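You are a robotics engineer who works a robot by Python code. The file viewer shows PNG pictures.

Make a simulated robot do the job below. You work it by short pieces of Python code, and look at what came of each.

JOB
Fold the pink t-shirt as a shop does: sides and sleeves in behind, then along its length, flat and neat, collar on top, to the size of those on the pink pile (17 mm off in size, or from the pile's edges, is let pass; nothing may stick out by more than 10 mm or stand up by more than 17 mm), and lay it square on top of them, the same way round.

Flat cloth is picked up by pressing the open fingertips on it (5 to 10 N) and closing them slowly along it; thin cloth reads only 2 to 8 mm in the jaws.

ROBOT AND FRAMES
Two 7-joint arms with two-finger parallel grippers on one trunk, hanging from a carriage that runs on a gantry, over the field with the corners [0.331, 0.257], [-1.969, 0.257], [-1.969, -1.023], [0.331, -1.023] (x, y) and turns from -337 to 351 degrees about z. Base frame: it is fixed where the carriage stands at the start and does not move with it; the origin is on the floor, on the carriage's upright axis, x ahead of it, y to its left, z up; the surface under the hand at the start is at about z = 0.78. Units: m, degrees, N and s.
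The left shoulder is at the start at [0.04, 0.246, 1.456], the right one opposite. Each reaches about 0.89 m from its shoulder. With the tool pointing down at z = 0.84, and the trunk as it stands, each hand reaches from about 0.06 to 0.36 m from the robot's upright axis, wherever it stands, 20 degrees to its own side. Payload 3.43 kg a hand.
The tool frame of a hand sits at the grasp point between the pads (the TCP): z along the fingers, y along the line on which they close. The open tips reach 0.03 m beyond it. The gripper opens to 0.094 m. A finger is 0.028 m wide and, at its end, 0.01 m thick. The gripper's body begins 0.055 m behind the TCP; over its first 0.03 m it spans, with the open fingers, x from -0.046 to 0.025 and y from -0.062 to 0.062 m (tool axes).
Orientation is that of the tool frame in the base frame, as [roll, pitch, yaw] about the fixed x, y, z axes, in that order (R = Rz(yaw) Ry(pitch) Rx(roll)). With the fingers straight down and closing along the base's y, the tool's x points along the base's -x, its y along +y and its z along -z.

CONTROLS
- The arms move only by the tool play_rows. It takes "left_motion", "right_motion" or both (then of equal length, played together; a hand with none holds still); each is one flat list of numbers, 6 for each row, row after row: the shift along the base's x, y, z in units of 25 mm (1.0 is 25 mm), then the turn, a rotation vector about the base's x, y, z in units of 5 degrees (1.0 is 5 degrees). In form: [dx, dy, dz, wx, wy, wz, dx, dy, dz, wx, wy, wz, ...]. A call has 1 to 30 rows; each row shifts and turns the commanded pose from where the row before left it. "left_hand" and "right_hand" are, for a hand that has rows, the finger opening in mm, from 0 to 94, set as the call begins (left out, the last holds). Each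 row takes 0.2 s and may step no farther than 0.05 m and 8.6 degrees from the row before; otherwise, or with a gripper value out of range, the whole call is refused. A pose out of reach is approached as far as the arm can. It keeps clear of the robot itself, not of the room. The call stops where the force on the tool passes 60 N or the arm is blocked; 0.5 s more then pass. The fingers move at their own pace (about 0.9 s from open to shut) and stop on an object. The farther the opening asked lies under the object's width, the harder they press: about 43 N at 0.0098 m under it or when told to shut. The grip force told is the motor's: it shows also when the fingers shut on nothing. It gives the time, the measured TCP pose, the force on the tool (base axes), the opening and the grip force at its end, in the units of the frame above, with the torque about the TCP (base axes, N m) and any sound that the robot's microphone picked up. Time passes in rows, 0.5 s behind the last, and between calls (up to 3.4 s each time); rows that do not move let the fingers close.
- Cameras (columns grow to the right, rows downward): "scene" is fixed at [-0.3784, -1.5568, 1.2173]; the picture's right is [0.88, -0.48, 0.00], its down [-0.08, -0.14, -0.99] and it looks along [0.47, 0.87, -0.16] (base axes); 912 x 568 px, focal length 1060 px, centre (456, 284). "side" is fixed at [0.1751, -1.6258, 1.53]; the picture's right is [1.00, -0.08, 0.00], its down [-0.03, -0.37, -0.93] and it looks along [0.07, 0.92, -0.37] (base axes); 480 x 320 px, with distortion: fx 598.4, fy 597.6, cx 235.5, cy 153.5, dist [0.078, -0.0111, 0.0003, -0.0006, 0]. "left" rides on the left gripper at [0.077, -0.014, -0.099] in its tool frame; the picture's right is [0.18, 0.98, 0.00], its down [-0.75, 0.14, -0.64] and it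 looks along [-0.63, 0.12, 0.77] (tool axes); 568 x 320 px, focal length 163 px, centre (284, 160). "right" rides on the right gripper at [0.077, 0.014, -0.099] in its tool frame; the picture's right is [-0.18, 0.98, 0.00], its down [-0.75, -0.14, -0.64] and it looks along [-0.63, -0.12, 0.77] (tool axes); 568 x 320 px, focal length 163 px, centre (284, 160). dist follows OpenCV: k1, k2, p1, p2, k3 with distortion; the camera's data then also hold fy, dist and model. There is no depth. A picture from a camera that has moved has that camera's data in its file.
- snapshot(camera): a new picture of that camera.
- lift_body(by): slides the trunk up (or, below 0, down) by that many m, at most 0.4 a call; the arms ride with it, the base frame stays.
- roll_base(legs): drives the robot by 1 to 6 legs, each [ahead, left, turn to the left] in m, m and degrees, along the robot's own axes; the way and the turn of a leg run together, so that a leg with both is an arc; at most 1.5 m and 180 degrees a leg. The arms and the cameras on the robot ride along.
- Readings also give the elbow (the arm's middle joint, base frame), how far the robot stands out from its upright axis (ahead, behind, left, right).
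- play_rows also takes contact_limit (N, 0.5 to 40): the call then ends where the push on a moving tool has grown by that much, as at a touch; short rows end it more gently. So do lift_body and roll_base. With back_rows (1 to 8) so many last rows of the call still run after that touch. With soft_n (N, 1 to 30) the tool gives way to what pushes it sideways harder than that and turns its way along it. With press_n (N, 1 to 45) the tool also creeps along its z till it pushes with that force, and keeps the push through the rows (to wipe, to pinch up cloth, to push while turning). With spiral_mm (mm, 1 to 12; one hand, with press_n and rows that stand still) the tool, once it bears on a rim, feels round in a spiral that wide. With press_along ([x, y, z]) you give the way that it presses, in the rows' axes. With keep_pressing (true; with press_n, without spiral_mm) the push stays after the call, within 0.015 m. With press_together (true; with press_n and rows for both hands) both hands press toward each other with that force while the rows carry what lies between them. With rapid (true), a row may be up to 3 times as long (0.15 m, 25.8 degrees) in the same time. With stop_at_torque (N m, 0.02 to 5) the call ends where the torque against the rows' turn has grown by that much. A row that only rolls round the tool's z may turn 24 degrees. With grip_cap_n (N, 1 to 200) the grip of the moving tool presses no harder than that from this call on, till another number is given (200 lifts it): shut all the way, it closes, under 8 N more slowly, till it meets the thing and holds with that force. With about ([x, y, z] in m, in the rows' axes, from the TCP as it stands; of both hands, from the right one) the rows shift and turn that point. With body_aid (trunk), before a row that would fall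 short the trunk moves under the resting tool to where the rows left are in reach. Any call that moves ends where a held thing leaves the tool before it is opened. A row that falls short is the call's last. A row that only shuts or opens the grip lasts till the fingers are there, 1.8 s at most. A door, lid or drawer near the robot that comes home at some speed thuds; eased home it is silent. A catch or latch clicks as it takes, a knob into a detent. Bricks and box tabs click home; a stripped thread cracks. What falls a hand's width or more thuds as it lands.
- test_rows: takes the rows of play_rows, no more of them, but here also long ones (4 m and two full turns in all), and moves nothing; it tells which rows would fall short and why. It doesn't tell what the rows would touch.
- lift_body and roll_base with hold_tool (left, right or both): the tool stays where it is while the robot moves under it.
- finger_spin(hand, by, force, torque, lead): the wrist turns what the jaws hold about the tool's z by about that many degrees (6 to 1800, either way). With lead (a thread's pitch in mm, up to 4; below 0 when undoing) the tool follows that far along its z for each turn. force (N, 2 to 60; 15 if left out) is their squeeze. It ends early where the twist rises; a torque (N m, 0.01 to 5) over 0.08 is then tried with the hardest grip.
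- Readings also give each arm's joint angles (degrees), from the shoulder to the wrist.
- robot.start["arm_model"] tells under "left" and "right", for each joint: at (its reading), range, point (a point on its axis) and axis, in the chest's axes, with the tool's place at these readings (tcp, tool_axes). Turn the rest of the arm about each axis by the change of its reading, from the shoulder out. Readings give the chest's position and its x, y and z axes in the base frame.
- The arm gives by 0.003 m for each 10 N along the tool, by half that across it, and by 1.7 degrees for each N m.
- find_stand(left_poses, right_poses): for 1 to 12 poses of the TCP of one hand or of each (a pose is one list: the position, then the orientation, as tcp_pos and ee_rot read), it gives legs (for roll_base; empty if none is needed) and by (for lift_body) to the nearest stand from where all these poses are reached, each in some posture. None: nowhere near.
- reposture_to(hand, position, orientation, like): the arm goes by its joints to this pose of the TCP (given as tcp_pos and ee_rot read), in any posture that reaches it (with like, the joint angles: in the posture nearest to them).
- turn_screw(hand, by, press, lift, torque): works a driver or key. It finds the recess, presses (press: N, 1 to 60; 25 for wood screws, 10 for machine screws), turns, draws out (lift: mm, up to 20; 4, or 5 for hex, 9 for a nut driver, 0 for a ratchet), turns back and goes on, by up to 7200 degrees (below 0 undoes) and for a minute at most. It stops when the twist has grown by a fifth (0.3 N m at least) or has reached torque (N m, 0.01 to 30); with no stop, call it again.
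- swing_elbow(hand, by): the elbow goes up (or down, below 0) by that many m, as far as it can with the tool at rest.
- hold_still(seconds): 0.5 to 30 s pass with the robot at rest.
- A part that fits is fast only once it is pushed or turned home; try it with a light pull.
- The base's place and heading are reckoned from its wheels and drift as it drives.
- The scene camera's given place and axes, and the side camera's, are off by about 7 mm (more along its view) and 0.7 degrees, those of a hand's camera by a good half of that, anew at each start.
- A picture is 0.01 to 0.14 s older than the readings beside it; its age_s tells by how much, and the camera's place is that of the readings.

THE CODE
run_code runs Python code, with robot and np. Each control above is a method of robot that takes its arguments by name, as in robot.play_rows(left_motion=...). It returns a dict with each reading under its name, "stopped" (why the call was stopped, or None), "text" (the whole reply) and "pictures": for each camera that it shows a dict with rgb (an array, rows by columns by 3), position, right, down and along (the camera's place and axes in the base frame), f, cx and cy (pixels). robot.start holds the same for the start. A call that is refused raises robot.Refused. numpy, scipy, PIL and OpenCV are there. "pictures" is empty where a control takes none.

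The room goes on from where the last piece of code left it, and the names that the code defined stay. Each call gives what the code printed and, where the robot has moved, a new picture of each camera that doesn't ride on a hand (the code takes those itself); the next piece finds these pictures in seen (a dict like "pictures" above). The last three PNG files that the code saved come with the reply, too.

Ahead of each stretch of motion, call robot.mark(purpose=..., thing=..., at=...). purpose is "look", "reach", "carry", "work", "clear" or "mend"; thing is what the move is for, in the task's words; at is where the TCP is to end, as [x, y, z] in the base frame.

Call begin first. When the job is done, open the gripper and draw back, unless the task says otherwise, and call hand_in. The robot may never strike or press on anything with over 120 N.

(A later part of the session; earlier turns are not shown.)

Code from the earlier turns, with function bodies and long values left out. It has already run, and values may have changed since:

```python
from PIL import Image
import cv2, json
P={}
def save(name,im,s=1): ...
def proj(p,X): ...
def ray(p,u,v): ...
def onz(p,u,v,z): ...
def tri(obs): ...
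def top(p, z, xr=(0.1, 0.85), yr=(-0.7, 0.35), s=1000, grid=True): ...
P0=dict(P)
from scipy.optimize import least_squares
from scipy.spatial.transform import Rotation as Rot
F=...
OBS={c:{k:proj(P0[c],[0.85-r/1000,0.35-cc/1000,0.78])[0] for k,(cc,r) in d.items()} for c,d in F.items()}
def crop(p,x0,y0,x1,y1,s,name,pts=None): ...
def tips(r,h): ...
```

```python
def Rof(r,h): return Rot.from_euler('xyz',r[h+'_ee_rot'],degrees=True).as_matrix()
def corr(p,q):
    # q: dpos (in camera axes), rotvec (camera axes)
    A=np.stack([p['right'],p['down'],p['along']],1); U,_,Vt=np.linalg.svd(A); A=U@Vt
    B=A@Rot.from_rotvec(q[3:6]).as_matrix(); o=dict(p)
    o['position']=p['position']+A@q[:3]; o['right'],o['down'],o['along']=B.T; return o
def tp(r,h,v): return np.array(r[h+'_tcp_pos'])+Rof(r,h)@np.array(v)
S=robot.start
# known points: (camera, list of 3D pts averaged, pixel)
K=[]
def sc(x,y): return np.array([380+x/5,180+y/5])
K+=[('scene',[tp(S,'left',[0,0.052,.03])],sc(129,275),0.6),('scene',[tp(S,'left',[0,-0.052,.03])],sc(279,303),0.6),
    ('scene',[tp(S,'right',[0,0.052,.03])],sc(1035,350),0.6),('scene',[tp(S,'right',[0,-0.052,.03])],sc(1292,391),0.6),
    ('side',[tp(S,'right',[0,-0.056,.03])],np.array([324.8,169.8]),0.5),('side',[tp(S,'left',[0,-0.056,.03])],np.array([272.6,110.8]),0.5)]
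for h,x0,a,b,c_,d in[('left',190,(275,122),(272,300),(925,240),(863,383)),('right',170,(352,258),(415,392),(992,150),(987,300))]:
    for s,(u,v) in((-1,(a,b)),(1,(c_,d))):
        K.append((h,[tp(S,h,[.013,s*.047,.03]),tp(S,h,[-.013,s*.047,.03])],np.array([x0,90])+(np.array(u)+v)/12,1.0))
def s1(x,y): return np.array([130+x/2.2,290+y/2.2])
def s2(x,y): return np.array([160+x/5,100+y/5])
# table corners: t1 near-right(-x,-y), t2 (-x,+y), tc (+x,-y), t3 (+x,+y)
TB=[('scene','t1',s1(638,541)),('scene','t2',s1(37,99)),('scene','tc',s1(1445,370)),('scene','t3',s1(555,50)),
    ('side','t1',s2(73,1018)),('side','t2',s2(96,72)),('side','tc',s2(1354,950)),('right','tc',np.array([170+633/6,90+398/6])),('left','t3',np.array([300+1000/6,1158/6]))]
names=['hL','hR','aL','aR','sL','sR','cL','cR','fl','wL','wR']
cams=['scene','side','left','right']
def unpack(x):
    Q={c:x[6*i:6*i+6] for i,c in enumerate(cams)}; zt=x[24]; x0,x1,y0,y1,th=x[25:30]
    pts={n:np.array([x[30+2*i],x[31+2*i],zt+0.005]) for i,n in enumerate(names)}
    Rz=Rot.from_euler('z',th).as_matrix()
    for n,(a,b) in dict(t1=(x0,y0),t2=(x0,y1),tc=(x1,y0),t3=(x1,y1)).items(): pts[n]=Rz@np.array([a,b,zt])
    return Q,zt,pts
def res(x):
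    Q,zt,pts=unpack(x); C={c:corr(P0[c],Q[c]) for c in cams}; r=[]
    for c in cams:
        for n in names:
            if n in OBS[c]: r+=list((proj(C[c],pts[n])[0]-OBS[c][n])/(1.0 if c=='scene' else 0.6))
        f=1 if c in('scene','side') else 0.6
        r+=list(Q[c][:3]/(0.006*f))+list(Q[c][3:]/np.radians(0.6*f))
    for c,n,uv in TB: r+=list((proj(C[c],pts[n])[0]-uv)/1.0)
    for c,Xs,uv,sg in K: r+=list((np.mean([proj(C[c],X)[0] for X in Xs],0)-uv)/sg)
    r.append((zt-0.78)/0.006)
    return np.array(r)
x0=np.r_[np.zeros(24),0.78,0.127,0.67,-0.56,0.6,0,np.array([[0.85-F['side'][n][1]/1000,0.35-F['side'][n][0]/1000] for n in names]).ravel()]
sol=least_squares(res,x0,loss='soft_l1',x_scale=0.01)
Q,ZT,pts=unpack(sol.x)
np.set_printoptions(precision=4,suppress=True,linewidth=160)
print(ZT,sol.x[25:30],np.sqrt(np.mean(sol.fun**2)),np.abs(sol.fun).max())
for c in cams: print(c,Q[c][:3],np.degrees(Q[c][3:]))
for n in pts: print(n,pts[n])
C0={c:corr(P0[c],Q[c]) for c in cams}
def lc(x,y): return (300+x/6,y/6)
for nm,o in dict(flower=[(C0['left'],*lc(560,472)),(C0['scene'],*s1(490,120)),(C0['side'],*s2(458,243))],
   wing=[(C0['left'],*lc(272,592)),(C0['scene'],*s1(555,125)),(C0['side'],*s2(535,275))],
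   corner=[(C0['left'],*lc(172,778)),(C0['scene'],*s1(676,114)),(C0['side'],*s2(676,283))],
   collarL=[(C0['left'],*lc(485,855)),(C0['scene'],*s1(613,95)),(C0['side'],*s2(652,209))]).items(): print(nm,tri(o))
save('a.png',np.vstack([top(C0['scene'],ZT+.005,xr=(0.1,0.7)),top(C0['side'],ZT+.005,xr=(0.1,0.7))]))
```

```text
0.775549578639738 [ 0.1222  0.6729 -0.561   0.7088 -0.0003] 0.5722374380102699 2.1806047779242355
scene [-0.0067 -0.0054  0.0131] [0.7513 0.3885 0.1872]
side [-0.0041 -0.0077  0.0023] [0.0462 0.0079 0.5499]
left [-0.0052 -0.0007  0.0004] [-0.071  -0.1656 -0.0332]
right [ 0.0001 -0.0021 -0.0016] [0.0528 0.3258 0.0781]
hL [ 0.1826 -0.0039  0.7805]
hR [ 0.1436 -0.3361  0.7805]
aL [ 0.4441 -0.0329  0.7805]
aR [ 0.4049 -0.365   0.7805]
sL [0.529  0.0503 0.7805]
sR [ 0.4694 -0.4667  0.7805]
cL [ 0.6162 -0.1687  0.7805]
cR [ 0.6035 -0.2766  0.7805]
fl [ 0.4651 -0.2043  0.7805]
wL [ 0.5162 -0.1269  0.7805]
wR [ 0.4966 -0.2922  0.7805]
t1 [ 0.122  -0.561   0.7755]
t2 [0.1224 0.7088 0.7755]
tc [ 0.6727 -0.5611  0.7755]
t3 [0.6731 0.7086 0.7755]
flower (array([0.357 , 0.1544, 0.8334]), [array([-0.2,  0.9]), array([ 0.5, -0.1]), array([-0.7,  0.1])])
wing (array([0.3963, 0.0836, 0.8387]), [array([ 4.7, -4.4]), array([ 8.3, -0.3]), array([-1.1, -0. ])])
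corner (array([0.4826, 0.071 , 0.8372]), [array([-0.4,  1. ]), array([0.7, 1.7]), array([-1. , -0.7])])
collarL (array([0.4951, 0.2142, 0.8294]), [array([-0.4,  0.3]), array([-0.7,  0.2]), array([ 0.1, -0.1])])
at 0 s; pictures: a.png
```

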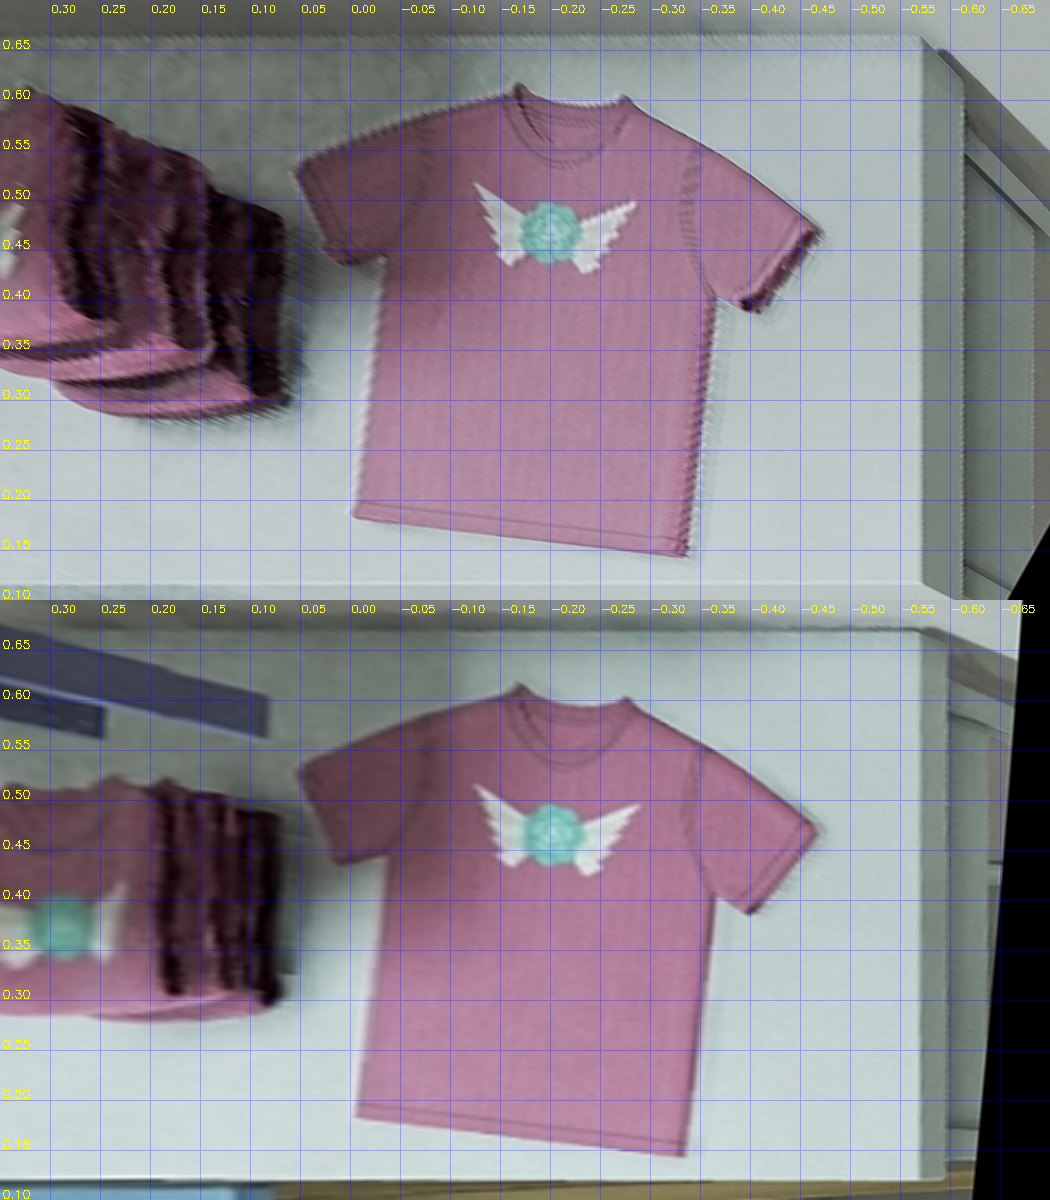

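```python
kw=dict(xr=(0.24,0.54),yr=(0.02,0.32),s=2000)
save('a.png',np.hstack([top(C0[c],0.832,**kw) for c in('left','side','scene')]))
# arm model
AM=robot.start['arm_model']
def fk(h,q,chest=np.array([0,0,1.456]),Rc=np.eye(3)):
    m=AM[h]; R=np.eye(3); t=np.zeros(3); P=[];A=[]
    for i in range(7):
        p=np.array(m['point'][i]); a=np.array(m['axis'][i]); a=a/np.linalg.norm(a)
        P.append(R@p+t); A.append(R@a)
        Ri=Rot.from_rotvec(a*np.radians(q[i]-m['at'][i])).as_matrix()
        t=t+R@(p-Ri@p); R=R@Ri
    T=R@np.array(m['tcp'])+t; RT=R@np.array(m['tool_axes']).T
    return chest+Rc@T,Rc@RT,chest+np.array(P)@Rc.T,np.array(A)@Rc.T
for h in('left','right'):
    T,RT,Pj,Aj=fk(h,[0,0,0,0,0,0,0]); print(h,T,'\n',RT,'\n',Pj,'\n',Aj)
import inspect
print([m for m in dir(robot) if not m.startswith('_')])
```

```text
left [0.0399 0.2461 0.566 ] 
 [[-1.     -0.0001 -0.    ]
 [-0.0001  1.     -0.0002]
 [ 0.     -0.0002 -1.    ]] 
 [[0.04   0.1732 1.456 ]
 [0.04   0.2462 1.456 ]
 [0.04   0.2462 1.3544]
 [0.0713 0.2461 1.1173]
 [0.0401 0.2461 0.8342]
 [0.04   0.2461 0.756 ]
 [0.04   0.2461 0.701 ]] 
 [[ 0.     -1.      0.    ]
 [ 1.      0.      0.    ]
 [-0.      0.      1.    ]
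 [ 0.0001 -1.      0.0001]
 [ 1.      0.0001  0.    ]
 [ 0.0001 -1.      0.0001]
 [ 0.      0.0002  1.    ]]
right [ 0.04  -0.246  0.566] 
 [[-1.     -0.0001 -0.    ]
 [-0.0001  1.     -0.    ]
 [ 0.     -0.     -1.    ]] 
 [[ 0.04   -0.1732  1.456 ]
 [ 0.04   -0.2462  1.456 ]
 [ 0.04   -0.2462  1.3544]
 [ 0.0712 -0.2462  1.1172]
 [ 0.0399 -0.2461  0.8341]
 [ 0.04   -0.2461  0.756 ]
 [ 0.0399 -0.2461  0.701 ]] 
 [[ 0.     -1.      0.    ]
 [-1.      0.      0.    ]
 [ 0.      0.0001 -1.    ]
 [-0.     -1.     -0.0001]
 [-1.      0.      0.0001]
 [ 0.     -1.      0.    ]
 [-0.     -0.     -1.    ]]
['Refused', 'start']
at 0 s; pictures: a.png
```

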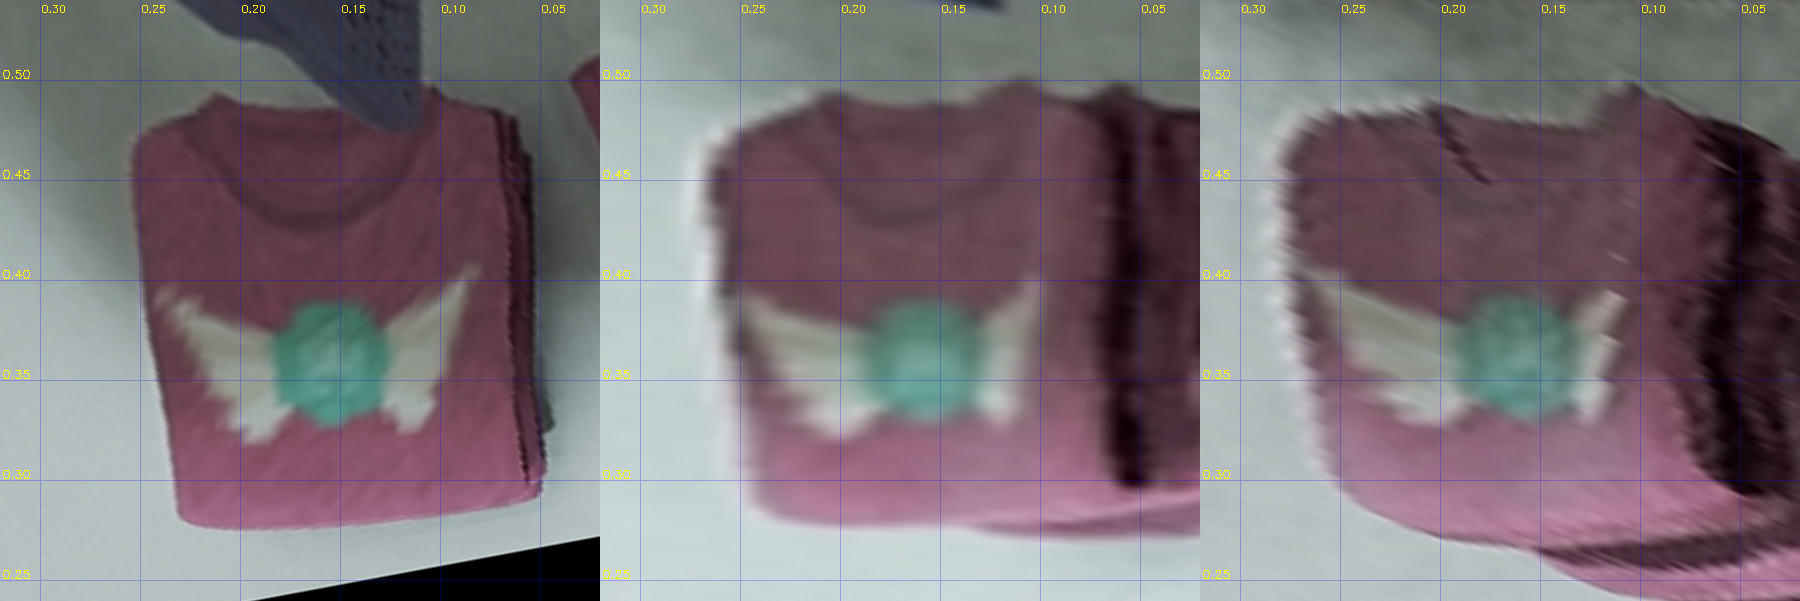

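```python
def rect(p,z,o,ang,ur,vr,s=2000,g=0.02):
    eu=np.array([np.cos(ang),np.sin(ang),0]);ev=np.array([-eu[1],eu[0],0])
    V,U=np.meshgrid(np.arange(vr[1],vr[0],-1/s),np.arange(ur[1],ur[0],-1/s))
    W=np.array([o[0],o[1],z])+U[...,None]*eu+V[...,None]*ev
    uv,zz=proj(p,W); uv[zz<=0.01]=-10
    im=cv2.remap(np.ascontiguousarray(p['rgb']),(uv[...,0]-0.5).astype(np.float32),(uv[...,1]-0.5).astype(np.float32),cv2.INTER_CUBIC)
    ov=im.copy(); us=np.arange(np.ceil(ur[0]/g)*g,ur[1],g); vs=np.arange(np.ceil(vr[0]/g)*g,vr[1],g)
    for u in us: r=int(round((ur[1]-u)*s)); cv2.line(ov,(0,r),(im.shape[1],r),(0,0,255),1)
    for v in vs: c=int(round((vr[1]-v)*s)); cv2.line(ov,(c,0),(c,im.shape[0]),(0,0,255),1)
    im=cv2.addWeighted(im,0.8,ov,0.2,0)
    for u in us: cv2.putText(im,'%d'%round(u*1000),(2,int(round((ur[1]-u)*s))+4),0,0.38,(255,255,0),1)
    for v in vs: cv2.putText(im,'%d'%round(v*1000),(int(round((vr[1]-v)*s))-12,12),0,0.35,(255,255,0),1)
    return im
O0=(pts['cL']+pts['cR'])/2; A0=np.radians(-6.7)
save('a.png',np.vstack([rect(C0[c],ZT+.005,O0,A0,(-0.23,0.03),(-0.29,0.29),2400) for c in('left','right')]))
def ori(yaw=0,ty=0,tx=0):
    # tool down, yaw 0 = closing along y with camera on -x side; then tilt about base y (ty>0: tips toward -x) and base x (tx>0: tips toward +y)
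    R0=np.array([[-1,0,0],[0,1,0],[0,0,-1.]])
    return Rot.from_euler('x',tx,degrees=True).as_matrix()@Rot.from_euler('y',ty,degrees=True).as_matrix()@Rot.from_euler('z',yaw,degrees=True).as_matrix()@R0
def Rz(a): return Rot.from_euler('z',a,degrees=True).as_matrix()
def pose6(p,R): return [float(v) for v in list(p)+list(Rot.from_matrix(R).as_euler('xyz',degrees=True))]
L=[([0.565,-0.07,0.805],ori(-97)),([0.56,-0.09,1.24],ori(-90,-45)),([0.35,-0.1,1.0],ori(-90,-50)),([0.12,-0.1,0.82],ori(-90,-60))]
Rr=[([0.53,-0.365,0.805],ori(83)),([0.56,-0.39,1.24],ori(90,-45)),([0.35,-0.4,1.0],ori(90,-50)),([0.12,-0.4,0.82],ori(90,-60))]
print(robot.find_stand(left_poses=[pose6(*a) for a in L],right_poses=[pose6(*a) for a in Rr]))
def ik(h,p,R,q0,chest,Rc=np.eye(3),it=60,w=0.3):
    rg=np.array(AM[h]['range']); mid=rg.mean(1); half=(rg[:,1]-rg[:,0])/2; q=np.array(q0,float)
    for k in range(it):
        T,RT,Pj,Aj=fk(h,q,chest,Rc)
        e=np.r_[np.array(p)-T,0.3*Rot.from_matrix(R@RT.T).as_rotvec()]
        J=np.vstack([np.cross(Aj,T-Pj).T,0.3*Aj.T])
        Ji=J.T@np.linalg.inv(J@J.T+1e-4*np.eye(6))
        g=-w*((q-mid)/half)**3*(k<it-10)
        dq=Ji@e+(np.eye(7)-np.linalg.pinv(J)@J)@g
        dq*=min(1,0.3/np.abs(dq).max()) if np.abs(dq).max()>0 else 1
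        q=np.clip(q+np.degrees(dq),rg[:,0],rg[:,1])
    return q,np.linalg.norm(e),Pj
for ch in([0,-0.23,1.30],[0.05,-0.23,1.33],[0.0,-0.23,1.26]):
  print(ch)
  for h,W in(('left',L),('right',Rr)):
    q=S[h+'_joint angles']
    for p,R in W:
        q,e,Pj=ik(h,p,R,q,np.array(ch)); print(h,np.round(q),round(e,4),Pj[3].round(2))
```

```text
{'stopped': None, 'text': 'legs: [[0.0, -0.15, 0.0]]\nby: -0.1', 'legs': [[0.0, -0.15, 0.0]], 'by': -0.1, 'pictures': {}}
[0, -0.23, 1.3]
left [ 27.  -3.  -2.  65. -37. -92. -57.] 0.0 [ 0.22 -0.    1.01]
left [  43.    9.  -26.  119.   16. -115.  -79.] 0.0 [0.29 0.05 1.07]
left [ 29.  48. -67. 144. -37. -95.  21.] 0.0104 [0.17 0.25 1.09]
left [  40.   14. -145.  119.  -33. -115.   85.] 0.1166 [0.23 0.08 1.03]
right [ 67.  19. -92.  64. -71. -15.  50.] 0.0 [ 0.34 -0.56  1.17]
right [ 121.   38. -101.  116.  -77.  -18.   76.] 0.0 [ 0.29 -0.66  1.44]
right [ 111.  -23. -147.  144.  -84.  -54.  172.] 0.0536 [ 0.33 -0.33  1.38]
right [  38.  -23. -147.  144.  -84.  -49.  172.] 0.5483 [ 0.21 -0.33  1.04]
[0.05, -0.23, 1.33]
left [ 17.  -2.  -4.  74. -34. -92. -59.] 0.0 [0.22 0.   1.02]
left [  37.   14.  -30.  130.   17. -115.  -74.] 0.0091 [0.31 0.08 1.08]
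left [  35.   46.  -83.  144.  -48. -103.   42.] 0.0158 [0.24 0.24 1.12]
left [  32.    9. -147.  110.  -30. -115.   88.] 0.1221 [0.25 0.05 1.03]
right [ 61.  23. -91.  73. -69. -22.  53.] 0.0 [ 0.37 -0.58  1.17]
right [ 123.   39. -104.  127.  -78.  -21.   87.] 0.0 [ 0.33 -0.67  1.48]
right [  96.  -23. -147.  144.  -84.  -52.  172.] 0.1224 [ 0.4  -0.33  1.34]
right [  28.  -23. -147.  144.  -84.  -47.  172.] 0.6149 [ 0.21 -0.33  1.05]
[0.0, -0.23, 1.26]
left [  25.   -5.   -2.   73.  -23. -100.  -70.] 0.0 [ 0.21 -0.02  0.97]
left [  49.    6.  -24.  118.   15. -115.  -79.] 0.026 [0.31 0.04 1.06]
left [ 20.  46. -56. 144. -25. -98.   1.] 0.0523 [0.14 0.24 1.03]
left [  38.   18. -141.  127.  -36. -115.   81.] 0.1559 [0.22 0.1  0.99]
right [ 74.  21. -99.  71. -72.  -9.  57.] 0.0 [ 0.35 -0.57  1.17]
right [ 126.   37. -101.  113.  -78.  -13.   75.] 0.0 [ 0.28 -0.66  1.43]
right [ 121.  -21. -145.  144.  -84.  -50.  172.] 0.0642 [ 0.32 -0.34  1.4 ]
right [  39.  -23. -147.  144.  -84.  -45.  172.] 0.5395 [ 0.21 -0.33  1.01]
at 0 s; pictures: scene, side, a.png
```

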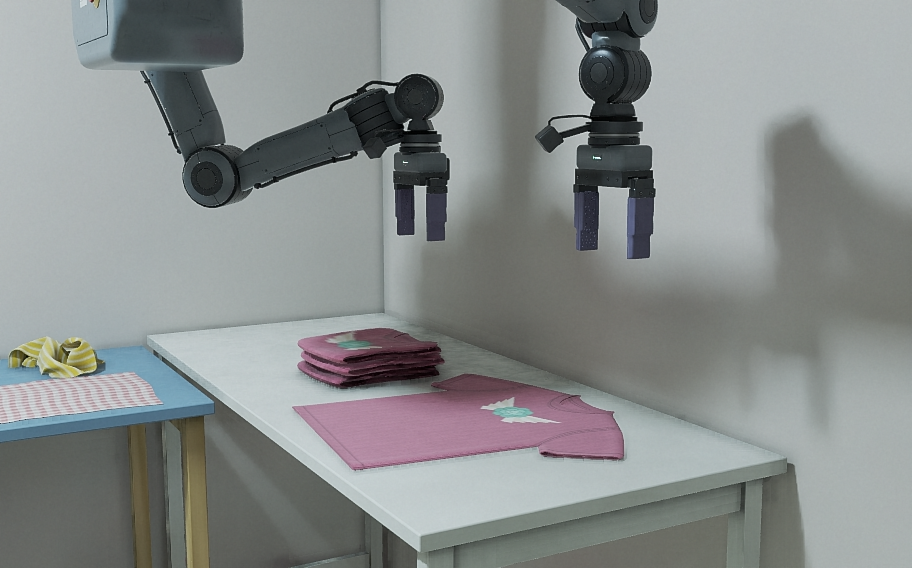

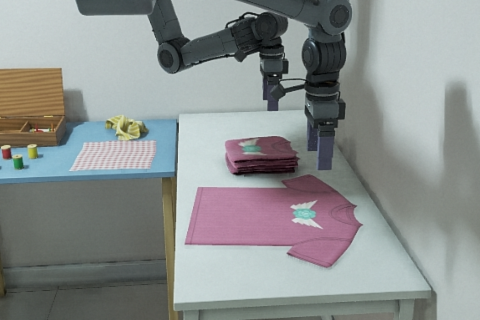

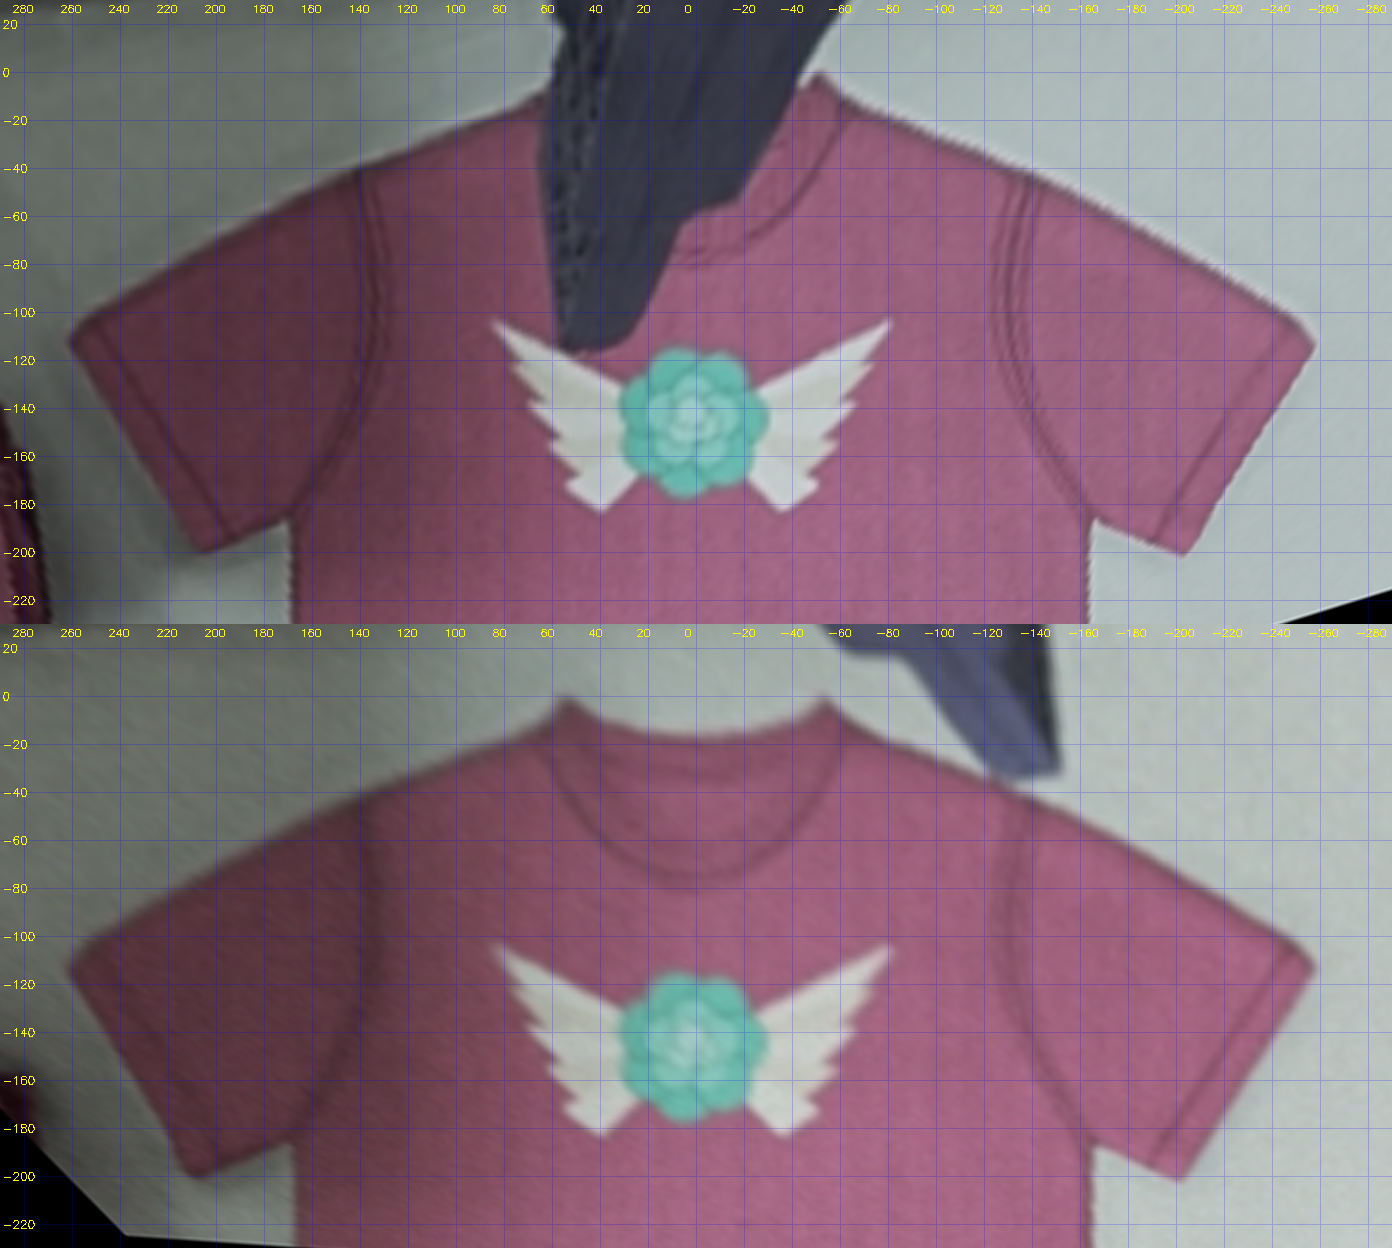

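```python
from scipy.spatial.transform import Slerp
from scipy.interpolate import PchipInterpolator
def Rax(ax,a): return Rot.from_rotvec(np.array(ax,float)/np.linalg.norm(ax)*np.radians(a)).as_matrix()
X_,Y_,Z_=np.eye(3)
TIP=0.03
def tcp_of(tip,R): return np.array(tip,float)-R[:,2]*TIP
def dense(W,step=0.03,ang=7):
    out=[W[0]]
    for (p0,R0),(p1,R1) in zip(W[:-1],W[1:]):
        rv=Rot.from_matrix(R1@R0.T).as_rotvec(); n=int(max(1,np.ceil(np.linalg.norm(np.array(p1)-p0)/step),np.ceil(np.degrees(np.linalg.norm(rv))/ang)))
        for k in range(1,n+1): out.append((np.array(p0)+(np.array(p1)-p0)*k/n,Rot.from_rotvec(rv*k/n).as_matrix()@R0))
    return out
def track(h,W,q,ch,hd=0,step=0.04,ang=10):
    rg=np.array(AM[h]['range']); res=[]
    for p,R in dense(W,step,ang):
        q,e,Pj=ik(h,p,R,q,np.array(ch,float),Rz(hd),it=18,w=0.25); res.append((q,e,np.min(np.minimum(q-rg[:,0],rg[:,1]-q)),Pj))
    return res
eu0=np.array([np.cos(A0),np.sin(A0),0]);ev0=np.array([-eu0[1],eu0[0],0])
def flipW(h,yc=-0.25):
    s=1 if h=='left' else -1
    Rp=ori(-s*90-6.7+s*25); g=np.array([O0[0],O0[1],ZT+.003])+eu0*(-0.066)+ev0*s*0.147
    Rh=Rax(Y_,-20)@Rax(X_,-s*15)@ori(-s*90); Re=Rz(-s*22)@ori(-s*90,-60)
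    Rm=Rax(Y_,-35)@Rax(X_,-s*18)@ori(-s*90)
    return [(tcp_of(g,Rp),Rp),(tcp_of([0.55,yc+s*.145,1.195],Rh),Rh),(tcp_of([0.35,yc+s*.145,0.98],Rm),Rm),(tcp_of([0.15,yc+s*.145,0.80],Re),Re)]
qn={'left':[40,30,-50,80,20,-60,-30],'right':[40,30,-50,80,-20,-60,30]}
qn['left']=[40,30,-50,80,0,-70,-30]
for ch in([0,-0.24,1.30],[-0.05,-0.24,1.30],[-0.08,-0.24,1.24],[0.0,-0.24,1.36],[0.05,-0.24,1.42]):
  for h in('left','right'):
    r=track(h,flipW(h),qn[h],ch)
    print(ch,h,'err',round(max(a[1] for a in r[1:]),3),'marg',np.round([a[2] for a in r[1::2]]),r[1][0].round(),r[-1][0].round(),r[-1][3][3].round(2))
```

```text
[0, -0.24, 1.3] left err 0.9 marg [16.  8.  1.  0.  0.  0.  0.  0.  0.  0.  0.  0.  0.  0.] [ 23.  -5.   1.  77. -27. -99. -45.] [  50.   74.  147.  143.   -7. -115. -172.] [0.12 0.32 1.2 ]
[0, -0.24, 1.3] right err 0.815 marg [13.  7.  0.  0.  0.  0.  0.  0.  0.  0.  0.  0.  0.  0.] [  21.  -10.    3.   79.  -52. -102.  -10.] [  65.   12.  147.  132.   -6. -115. -172.] [ 0.33 -0.56  1.14]
[-0.05, -0.24, 1.3] left err 0.706 marg [20. 12.  5.  0.  0.  0.  0.  0.  7.  2.  0.  0.  0.  0.] [ 34.  -3.   0.  60. -35. -93. -37.] [  66.   35.  147.  138.   -3. -115. -172.] [0.24 0.2  1.17]
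[-0.05, -0.24, 1.3] right err 0.717 marg [0. 3. 4. 0. 0. 0. 0. 0. 5. 2. 0. 0. 0. 0.] [ 46.   4. -21.  48. -84. -72.  37.] [  71.   -5.  147.  129.   -8. -115. -172.] [ 0.3  -0.46  1.16]
[-0.08, -0.24, 1.24] left err 0.696 marg [16.  7.  1.  0.  0.  0.  0.  0.  0.  2.  0.  0.  0.  0.] [ 41.  -5.   3.  59. -32. -99. -41.] [  73.  -20.  147.  134.   15. -115. -172.] [ 0.26 -0.1   1.12]
[-0.08, -0.24, 1.24] right err 0.802 marg [0. 5. 0. 0. 0. 0. 0. 0. 0. 2. 0. 0. 0. 0.] [ 49.  -6.   6.  44. -84. -98.  27.] [  50.  -23.  147.  128.   77. -115. -172.] [ 0.18 -0.37  1.01]
[0.0, -0.24, 1.36] left err 1.101 marg [22. 16.  9.  2.  0.  0.  0.  3.  4.  0.  0.  0.  0.  0.] [ 25.  -1.  -3.  66. -36. -88. -34.] [  31.  145.  147.  144.  -70.  -56. -136.] [-0.11  0.18  1.61]
[0.0, -0.24, 1.36] right err 0.024 marg [ 5.  1. 11. 14. 14. 13. 16. 11.  4.  1.  4. 11. 23. 28.] [ 35.   7. -26.  58. -79. -69.  36.] [-31.  46. -72. 106.  56.   4. -70.] [-0.08 -0.71  1.13]
[0.05, -0.24, 1.42] left err 0.368 marg [26. 19. 13.  8.  0.  0.  0.  5.  3.  0.  9. 14. 30. 31.] [ 18.   3.  -9.  67. -38. -80. -28.] [-35.  35. -67.  89.  53.  14. -68.] [-0.07  0.17  1.17]
[0.05, -0.24, 1.42] right err 0.0 marg [17.  4. 11. 14. 14. 14. 13.  6.  3.  5. 12. 22. 31. 29.] [ 27.  12. -34.  64. -67. -64.  32.] [-34.  37. -69.  89.  55.  14. -65.] [-0.06 -0.67  1.18]
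at 0 s; pictures: none, as the robot has not moved
```

```python
def flipW(h,yc=-0.25):
    s=1 if h=='left' else -1
    Rp=ori(-s*90-6.7+s*25); g=np.array([O0[0],O0[1],ZT+.003])+eu0*(-0.066)+ev0*s*0.147
    Rq=lambda th: Rax(Y_,th)@Rax(X_,-s*20)@ori(-s*90)
    return [(tcp_of(g,Rp),Rp),(tcp_of([0.55,yc+s*.145+0.01,0.98],Rq(-35)),Rq(-35)),(tcp_of([0.56,yc+s*.145,1.195],Rq(-70)),Rq(-70)),(tcp_of([0.35,yc+s*.145,0.98],Rq(-65)),Rq(-65)),(tcp_of([0.15,yc+s*.145,0.80],Rq(-65)),Rq(-65))]
for ch in([0,-0.24,1.36],[-0.05,-0.24,1.33],[-0.08,-0.24,1.28],[0.0,-0.24,1.40],[0.05,-0.24,1.42]):
  for h in('left','right'):
    r=track(h,flipW(h),qn[h],ch)
    print(ch,h,'err',round(max(a[1] for a in r[1:]),3),'marg',np.round([a[2] for a in r[1::2]]),r[1][0].round(),r[-1][0].round(),r[-1][3][3].round(2))
```

```text
[0, -0.24, 1.36] left err 0.029 marg [23. 17.  0.  6. 18. 12.  6.  4.  5.  8. 15. 25. 30.] [ 21.   0.  -4.  71. -39. -83. -34.] [-33.  40. -68. 100.  55.  13. -62.] [-0.1   0.2   1.12]
[0, -0.24, 1.36] right err 0.0 marg [11. 15. 30. 29. 21. 14.  9.  5.  4.  6. 11. 19. 30. 29.] [ 32.  11. -30.  65. -73. -65.  31.] [-34.  43. -68. 100.  55.  14. -60.] [-0.1  -0.69  1.13]
[-0.05, -0.24, 1.33] left err 0.03 marg [23. 17.  0.  0. 15. 21. 13.  8.  6.  8. 12. 19. 29.] [ 31.   0.  -3.  61. -40. -83. -33.] [-29.  44. -68. 109.  53.   6. -64.] [-0.13  0.22  1.09]
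[-0.05, -0.24, 1.33] right err 0.0 marg [12. 11. 25. 35. 29. 22. 16. 10.  7.  6.  9. 15. 24. 30.] [ 41.   8. -28.  54. -72. -66.  26.] [-29.  47. -68. 109.  54.   6. -61.] [-0.12 -0.71  1.1 ]
[-0.08, -0.24, 1.28] left err 0.083 marg [21. 13.  0.  0.  0.  0. 18.  9.  5.  4.  5. 11. 19.] [ 37.  -2.   0.  60. -39. -89. -37.] [-27.  49. -69. 120.  53.  -1. -68.] [-0.14  0.24  1.06]
[-0.08, -0.24, 1.28] right err 0.0 marg [ 6.  7. 22. 31. 33. 27. 21. 12.  6.  4.  4.  7. 14. 24.] [ 48.   5. -24.  49. -78. -69.  29.] [-26.  52. -69. 120.  54.  -1. -65.] [-0.13 -0.74  1.07]
[0.0, -0.24, 1.4] left err 0.0 marg [28. 28. 28. 29. 20. 14. 10.  9. 11. 16. 23. 33. 32.] [ 23.   5. -11.  63. -40. -74. -28.] [-32.  35. -65.  90.  52.  17. -58.] [-0.11  0.18  1.15]
[0.0, -0.24, 1.4] right err 0.0 marg [23. 24. 35. 33. 24. 17. 12.  9.  9. 13. 19. 28. 32. 31.] [ 33.  12. -37.  60. -61. -60.  24.] [-33.  38. -65.  91.  53.  17. -56.] [-0.1  -0.67  1.15]
[0.05, -0.24, 1.42] left err 0.0 marg [29. 31. 33. 22. 13.  7.  5.  6. 10. 17. 27. 31. 30.] [ 14.   6. -11.  73. -39. -74. -28.] [-37.  31. -63.  82.  54.  25. -57.] [-0.08  0.15  1.17]
[0.05, -0.24, 1.42] right err 0.0 marg [24. 28. 37. 26. 17. 10.  6.  5.  8. 13. 21. 31. 30. 29.] [ 26.  16. -39.  70. -60. -60.  28.] [-37.  33. -63.  82.  54.  25. -55.] [-0.08 -0.65  1.17]
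at 0 s; pictures: none, as the robot has not moved
```

```python
ST={'r':robot.start}
def pose(h,r=None):
    r=r or ST['r']; return np.array(r[h+'_tcp_pos']),Rof(r,h)
def tip(h,r=None):
    p,R=pose(h,r); return p+R[:,2]*TIP
def show(r):
    print('t',r.get('time_s'),'stopped',r['stopped'],'base',r.get('robot x, y, heading'),r.get('chest position'))
    for h in('left','right'):
        print(h,'tip',tip(h,r).round(4),'rot',r[h+'_ee_rot'],'F',r[h+'_contact_force'],'w',r[h+'_width'],r[h+'_gripper_force'],'q',r[h+'_joint angles'],'elb',r[h+'_elbow'])
    ex=[l for l in r['text'].split('\n') if not any(l.startswith(k) for k in('left_','right_','time_s','trunk','robot x','stands','chest'))]
    if ex: print(ex)
def upd(r,quiet=False):
    ST['r']=r
    if not quiet: show(r)
    return r
def torows(ps):
    out=[]
    for (p0,R0),(p1,R1) in zip(ps[:-1],ps[1:]):
        out+=list((np.array(p1)-p0)/0.025)+list(np.degrees(Rot.from_matrix(R1@R0.T).as_rotvec())/5)
    return [float(v) for v in out]
def spline(h,W,ts,n,ease=True,start=None):
    # W: list of (tip position, R); smooth path from the present pose; ts: times of the waypoints (last = 1)
    p0,R0=start or pose(h); Pn=np.array([p0+R0[:,2]*TIP]+[w[0] for w in W]); Rs=[R0]+[w[1] for w in W]; T=np.r_[0,ts]
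    u=np.linspace(0,1,n+1)
    if ease: u=0.5*u+0.5*(3*u**2-2*u**3)
    f=PchipInterpolator(T,Pn); sl=Slerp(T,Rot.from_matrix(Rs))
    return [(tcp_of(f(t),sl(t).as_matrix()),sl(t).as_matrix()) for t in np.clip(u,0,1)]
def rowsof(paths):
    kw={h+'_motion':torows(ps) for h,ps in paths.items()}
    for k,v in kw.items():
        a=np.array(v).reshape(-1,6); m=np.linalg.norm(a[:,:3],axis=1).max()*25; w=np.linalg.norm(a[:,3:],axis=1).max()*5
        assert m<50 and w<8.6,(k,m,w)
    return kw
def test(paths):
    t=robot.test_rows(**rowsof(paths))['text']; print(t); return t.startswith('every row')
def play(paths,**kw): return upd(robot.play_rows(**rowsof(paths),**kw))
def snap(c):
    return corr(robot.snapshot(camera=c)['pictures'][c],Q[c])
G={}
for h,s in(('left',1),('right',-1)):
    G[h]=(np.array([O0[0],O0[1],ZT])+eu0*(-0.066)+ev0*s*0.147, ori(-s*90-6.7+s*25))
robot.mark(purpose='reach',thing='pink t-shirt, shoulders',at=[float(v) for v in G['left'][0]+[0,0,TIP]])
upd(robot.roll_base(legs=[[0,-0.24,0]]),True)
upd(robot.lift_body(by=-0.065))
paths={h:spline(h,[(G[h][0]+[0,0,0.06],G[h][1])],[1],14) for h in G}
if test(paths):
    play(paths,left_hand=34,right_hand=34)
    cl,cr=snap('left'),snap('right')
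    save('a.png',np.hstack([cl['rgb'],cr['rgb']]),1.6)
    save('b.png',np.vstack([rect(c,ZT+.005,O0,A0,(-0.23,0.03),(-0.29,0.29),2400) for c in(cl,cr)]))
```

```text
t 3.4 stopped None base [-0.002, -0.2392, -0.0] [0.0002, -0.2388, 1.3912]
left tip [ 0.39   -0.2841  0.9767] rot [-180.0, 0.0, -179.9] F [-0.5, -0.9, 0.1] w 0.094 0.0 q [12.6, -7.7, -41.6, 100.6, 6.3, -115.2, 36.5] elb [0.135, -0.059, 1.072]
right tip [ 0.4325 -0.7259  0.994 ] rot [180.0, 0.1, 180.0] F [0.2, 1.3, 2.0] w 0.094 0.1 q [91.7, 72.1, -110.6, 94.1, -71.0, -0.9, 111.8] elb [0.173, -0.798, 1.384]
left hand would fall short: row 4, 5, 6, 7, 8, 9, 10, 11, 12, 13, 14 (row 4: the arm would meet the robot's body; short by 0.021 m and 5.0 degrees; another posture of the arm reaches the last pose; with body_aid the robot looks for a place from which the rows are in reach)
at 3 s; pictures: scene, side
```

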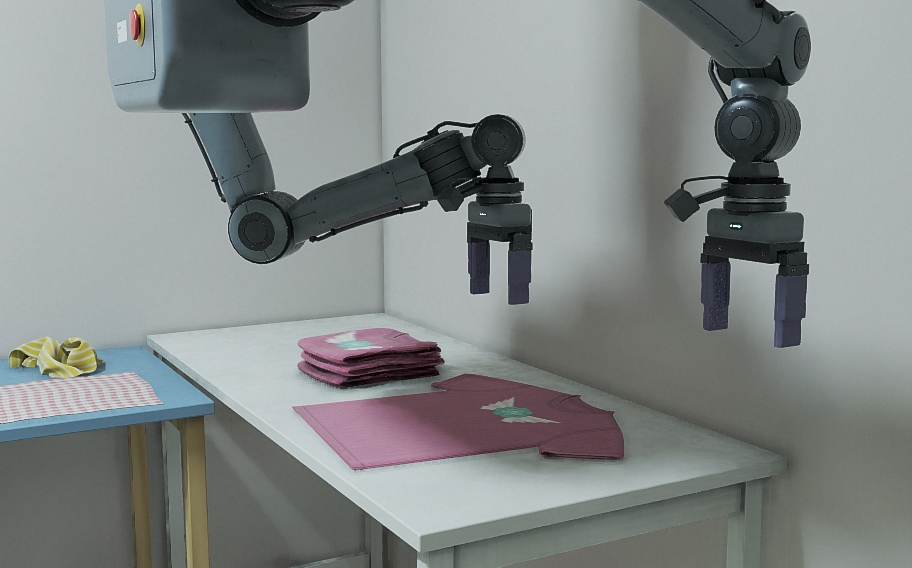

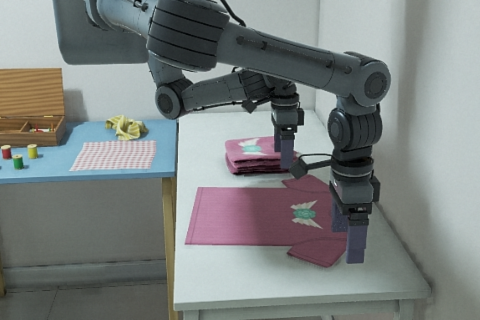

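```python
P1={c:robot.snapshot(camera=c)['pictures'][c] for c in cams}; S1=ST['r']
save('a.png',np.hstack([P1['left']['rgb'],P1['right']['rgb']]),1.6)
p0,R0=pose('left')
for fr,yw in((0.5,0),(0.7,0),(0.7,-15),(0.85,-5)):
    end=G['left'][0]+[0,0,0.06]; mid=tip('left')+(end-tip('left'))*fr
    pl=spline('left',[(mid,ori(yw)),(end,G['left'][1])],[0.45,1],22); print(fr,yw); test({'left':pl})
pl=spline('left',[(end,Rz(180)@G['left'][1])],[1],20); test({'left':pl})
pl=spline('left',[(tip('left')+(end-tip('left'))*0.5,ori(-20,-25)),(end,G['left'][1])],[0.45,1],20); test({'left':pl})
```

```text
0.5 0
every row is in reach
0.7 0
every row is in reach
0.7 -15
every row is in reach
0.85 -5
every row is in reach
every row is in reach
every row is in reach
at 3 s; pictures: scene, side, a.png
```

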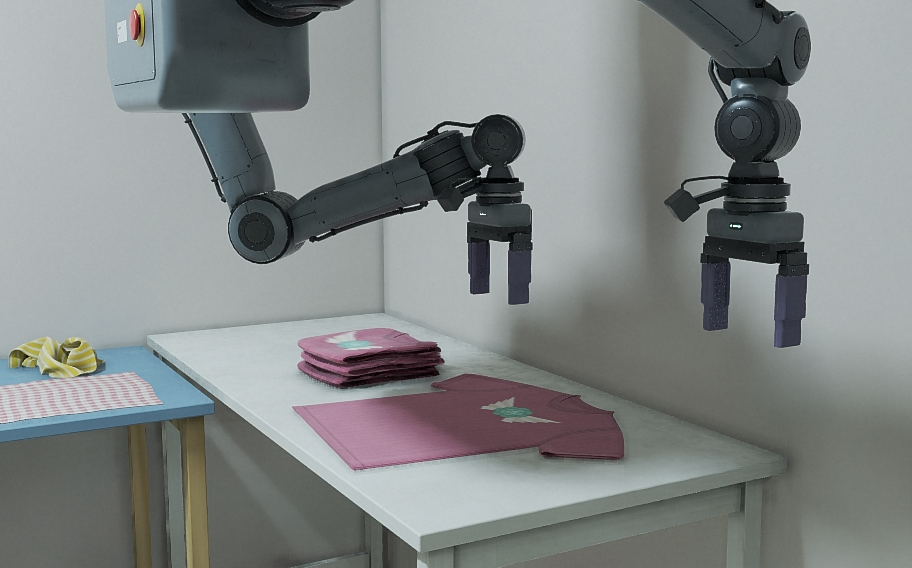

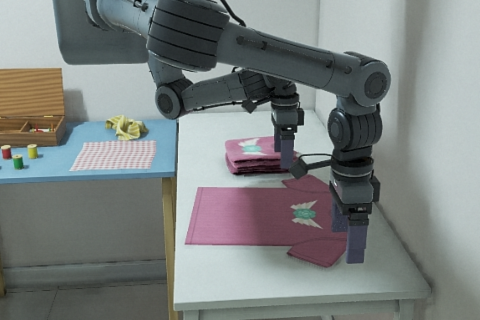

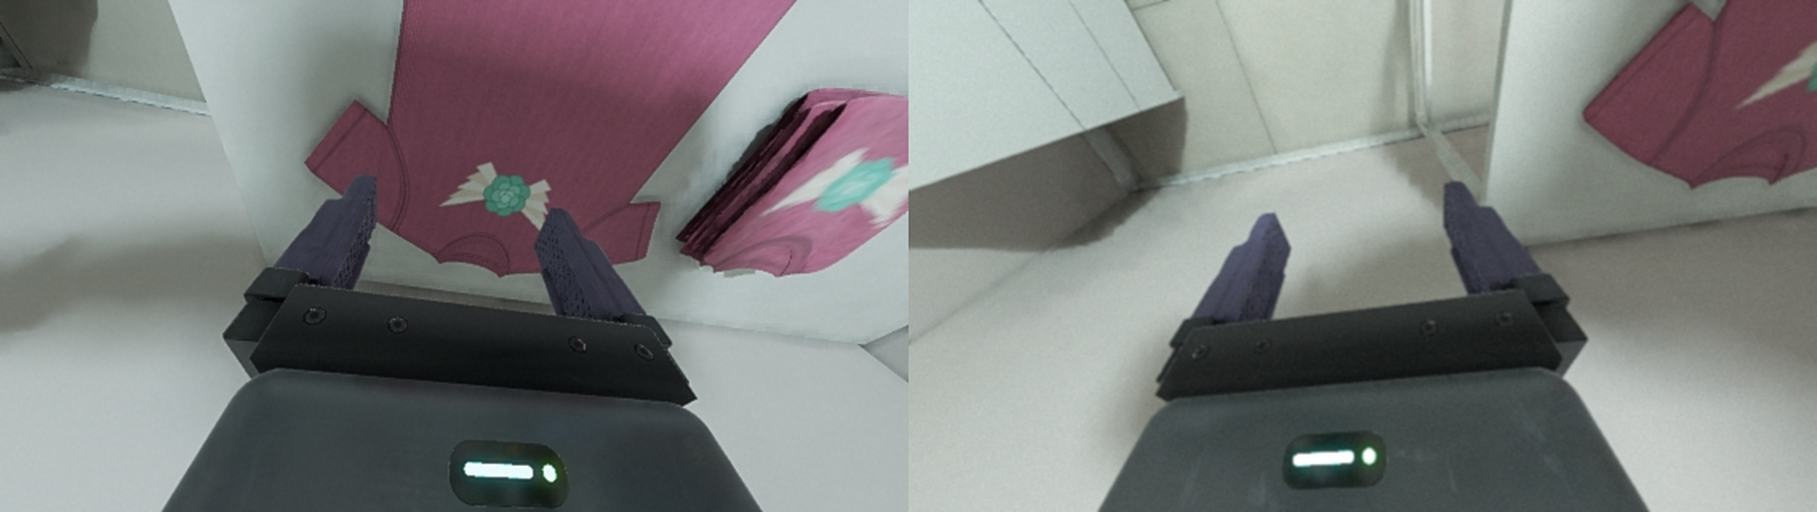

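```python
end=G['left'][0]+[0,0,0.05]; mid=tip('left')+(end-tip('left'))*0.55
paths={'left':spline('left',[(mid,ori(0)),(end,G['left'][1])],[0.45,1],20),'right':spline('right',[(G['right'][0]+[0,0,0.05],G['right'][1])],[1],20)}
if test(paths):
    play(paths,left_hand=34,right_hand=34)
    cl,cr=snap('left'),snap('right')
    save('a.png',np.hstack([cl['rgb'],cr['rgb']]),1.6)
    save('b.png',np.vstack([rect(c,ZT+.005,O0,A0,(-0.23,0.03),(-0.29,0.29),2400) for c in(cl,cr)]))
```

```text
every row is in reach
t 7.9 stopped None base [-0.002, -0.2391, -0.0] [0.0002, -0.2388, 1.3921]
left tip [ 0.5614 -0.0684  0.8254] rot [179.9, 0.0, 108.2] F [-0.3, -1.2, 0.1] w 0.0342 0.1 q [26.7, -0.2, -6.1, 59.2, -31.9, -85.1, -34.5] elb [0.22, 0.003, 1.104]
right tip [ 0.5267 -0.3604  0.8258] rot [179.9, 0.0, -121.9] F [2.0, 0.5, 1.3] w 0.0345 0.0 q [73.8, 11.8, -117.7, 60.7, -55.5, 0.5, 84.9] elb [0.36, -0.527, 1.284]
["left joints allow a turn about the tool's z of: [250.0, -230.0]", "right joints allow a turn about the tool's z of: [270.0, -270.0]"]
at 8 s; pictures: scene, side, a.png, b.png
```

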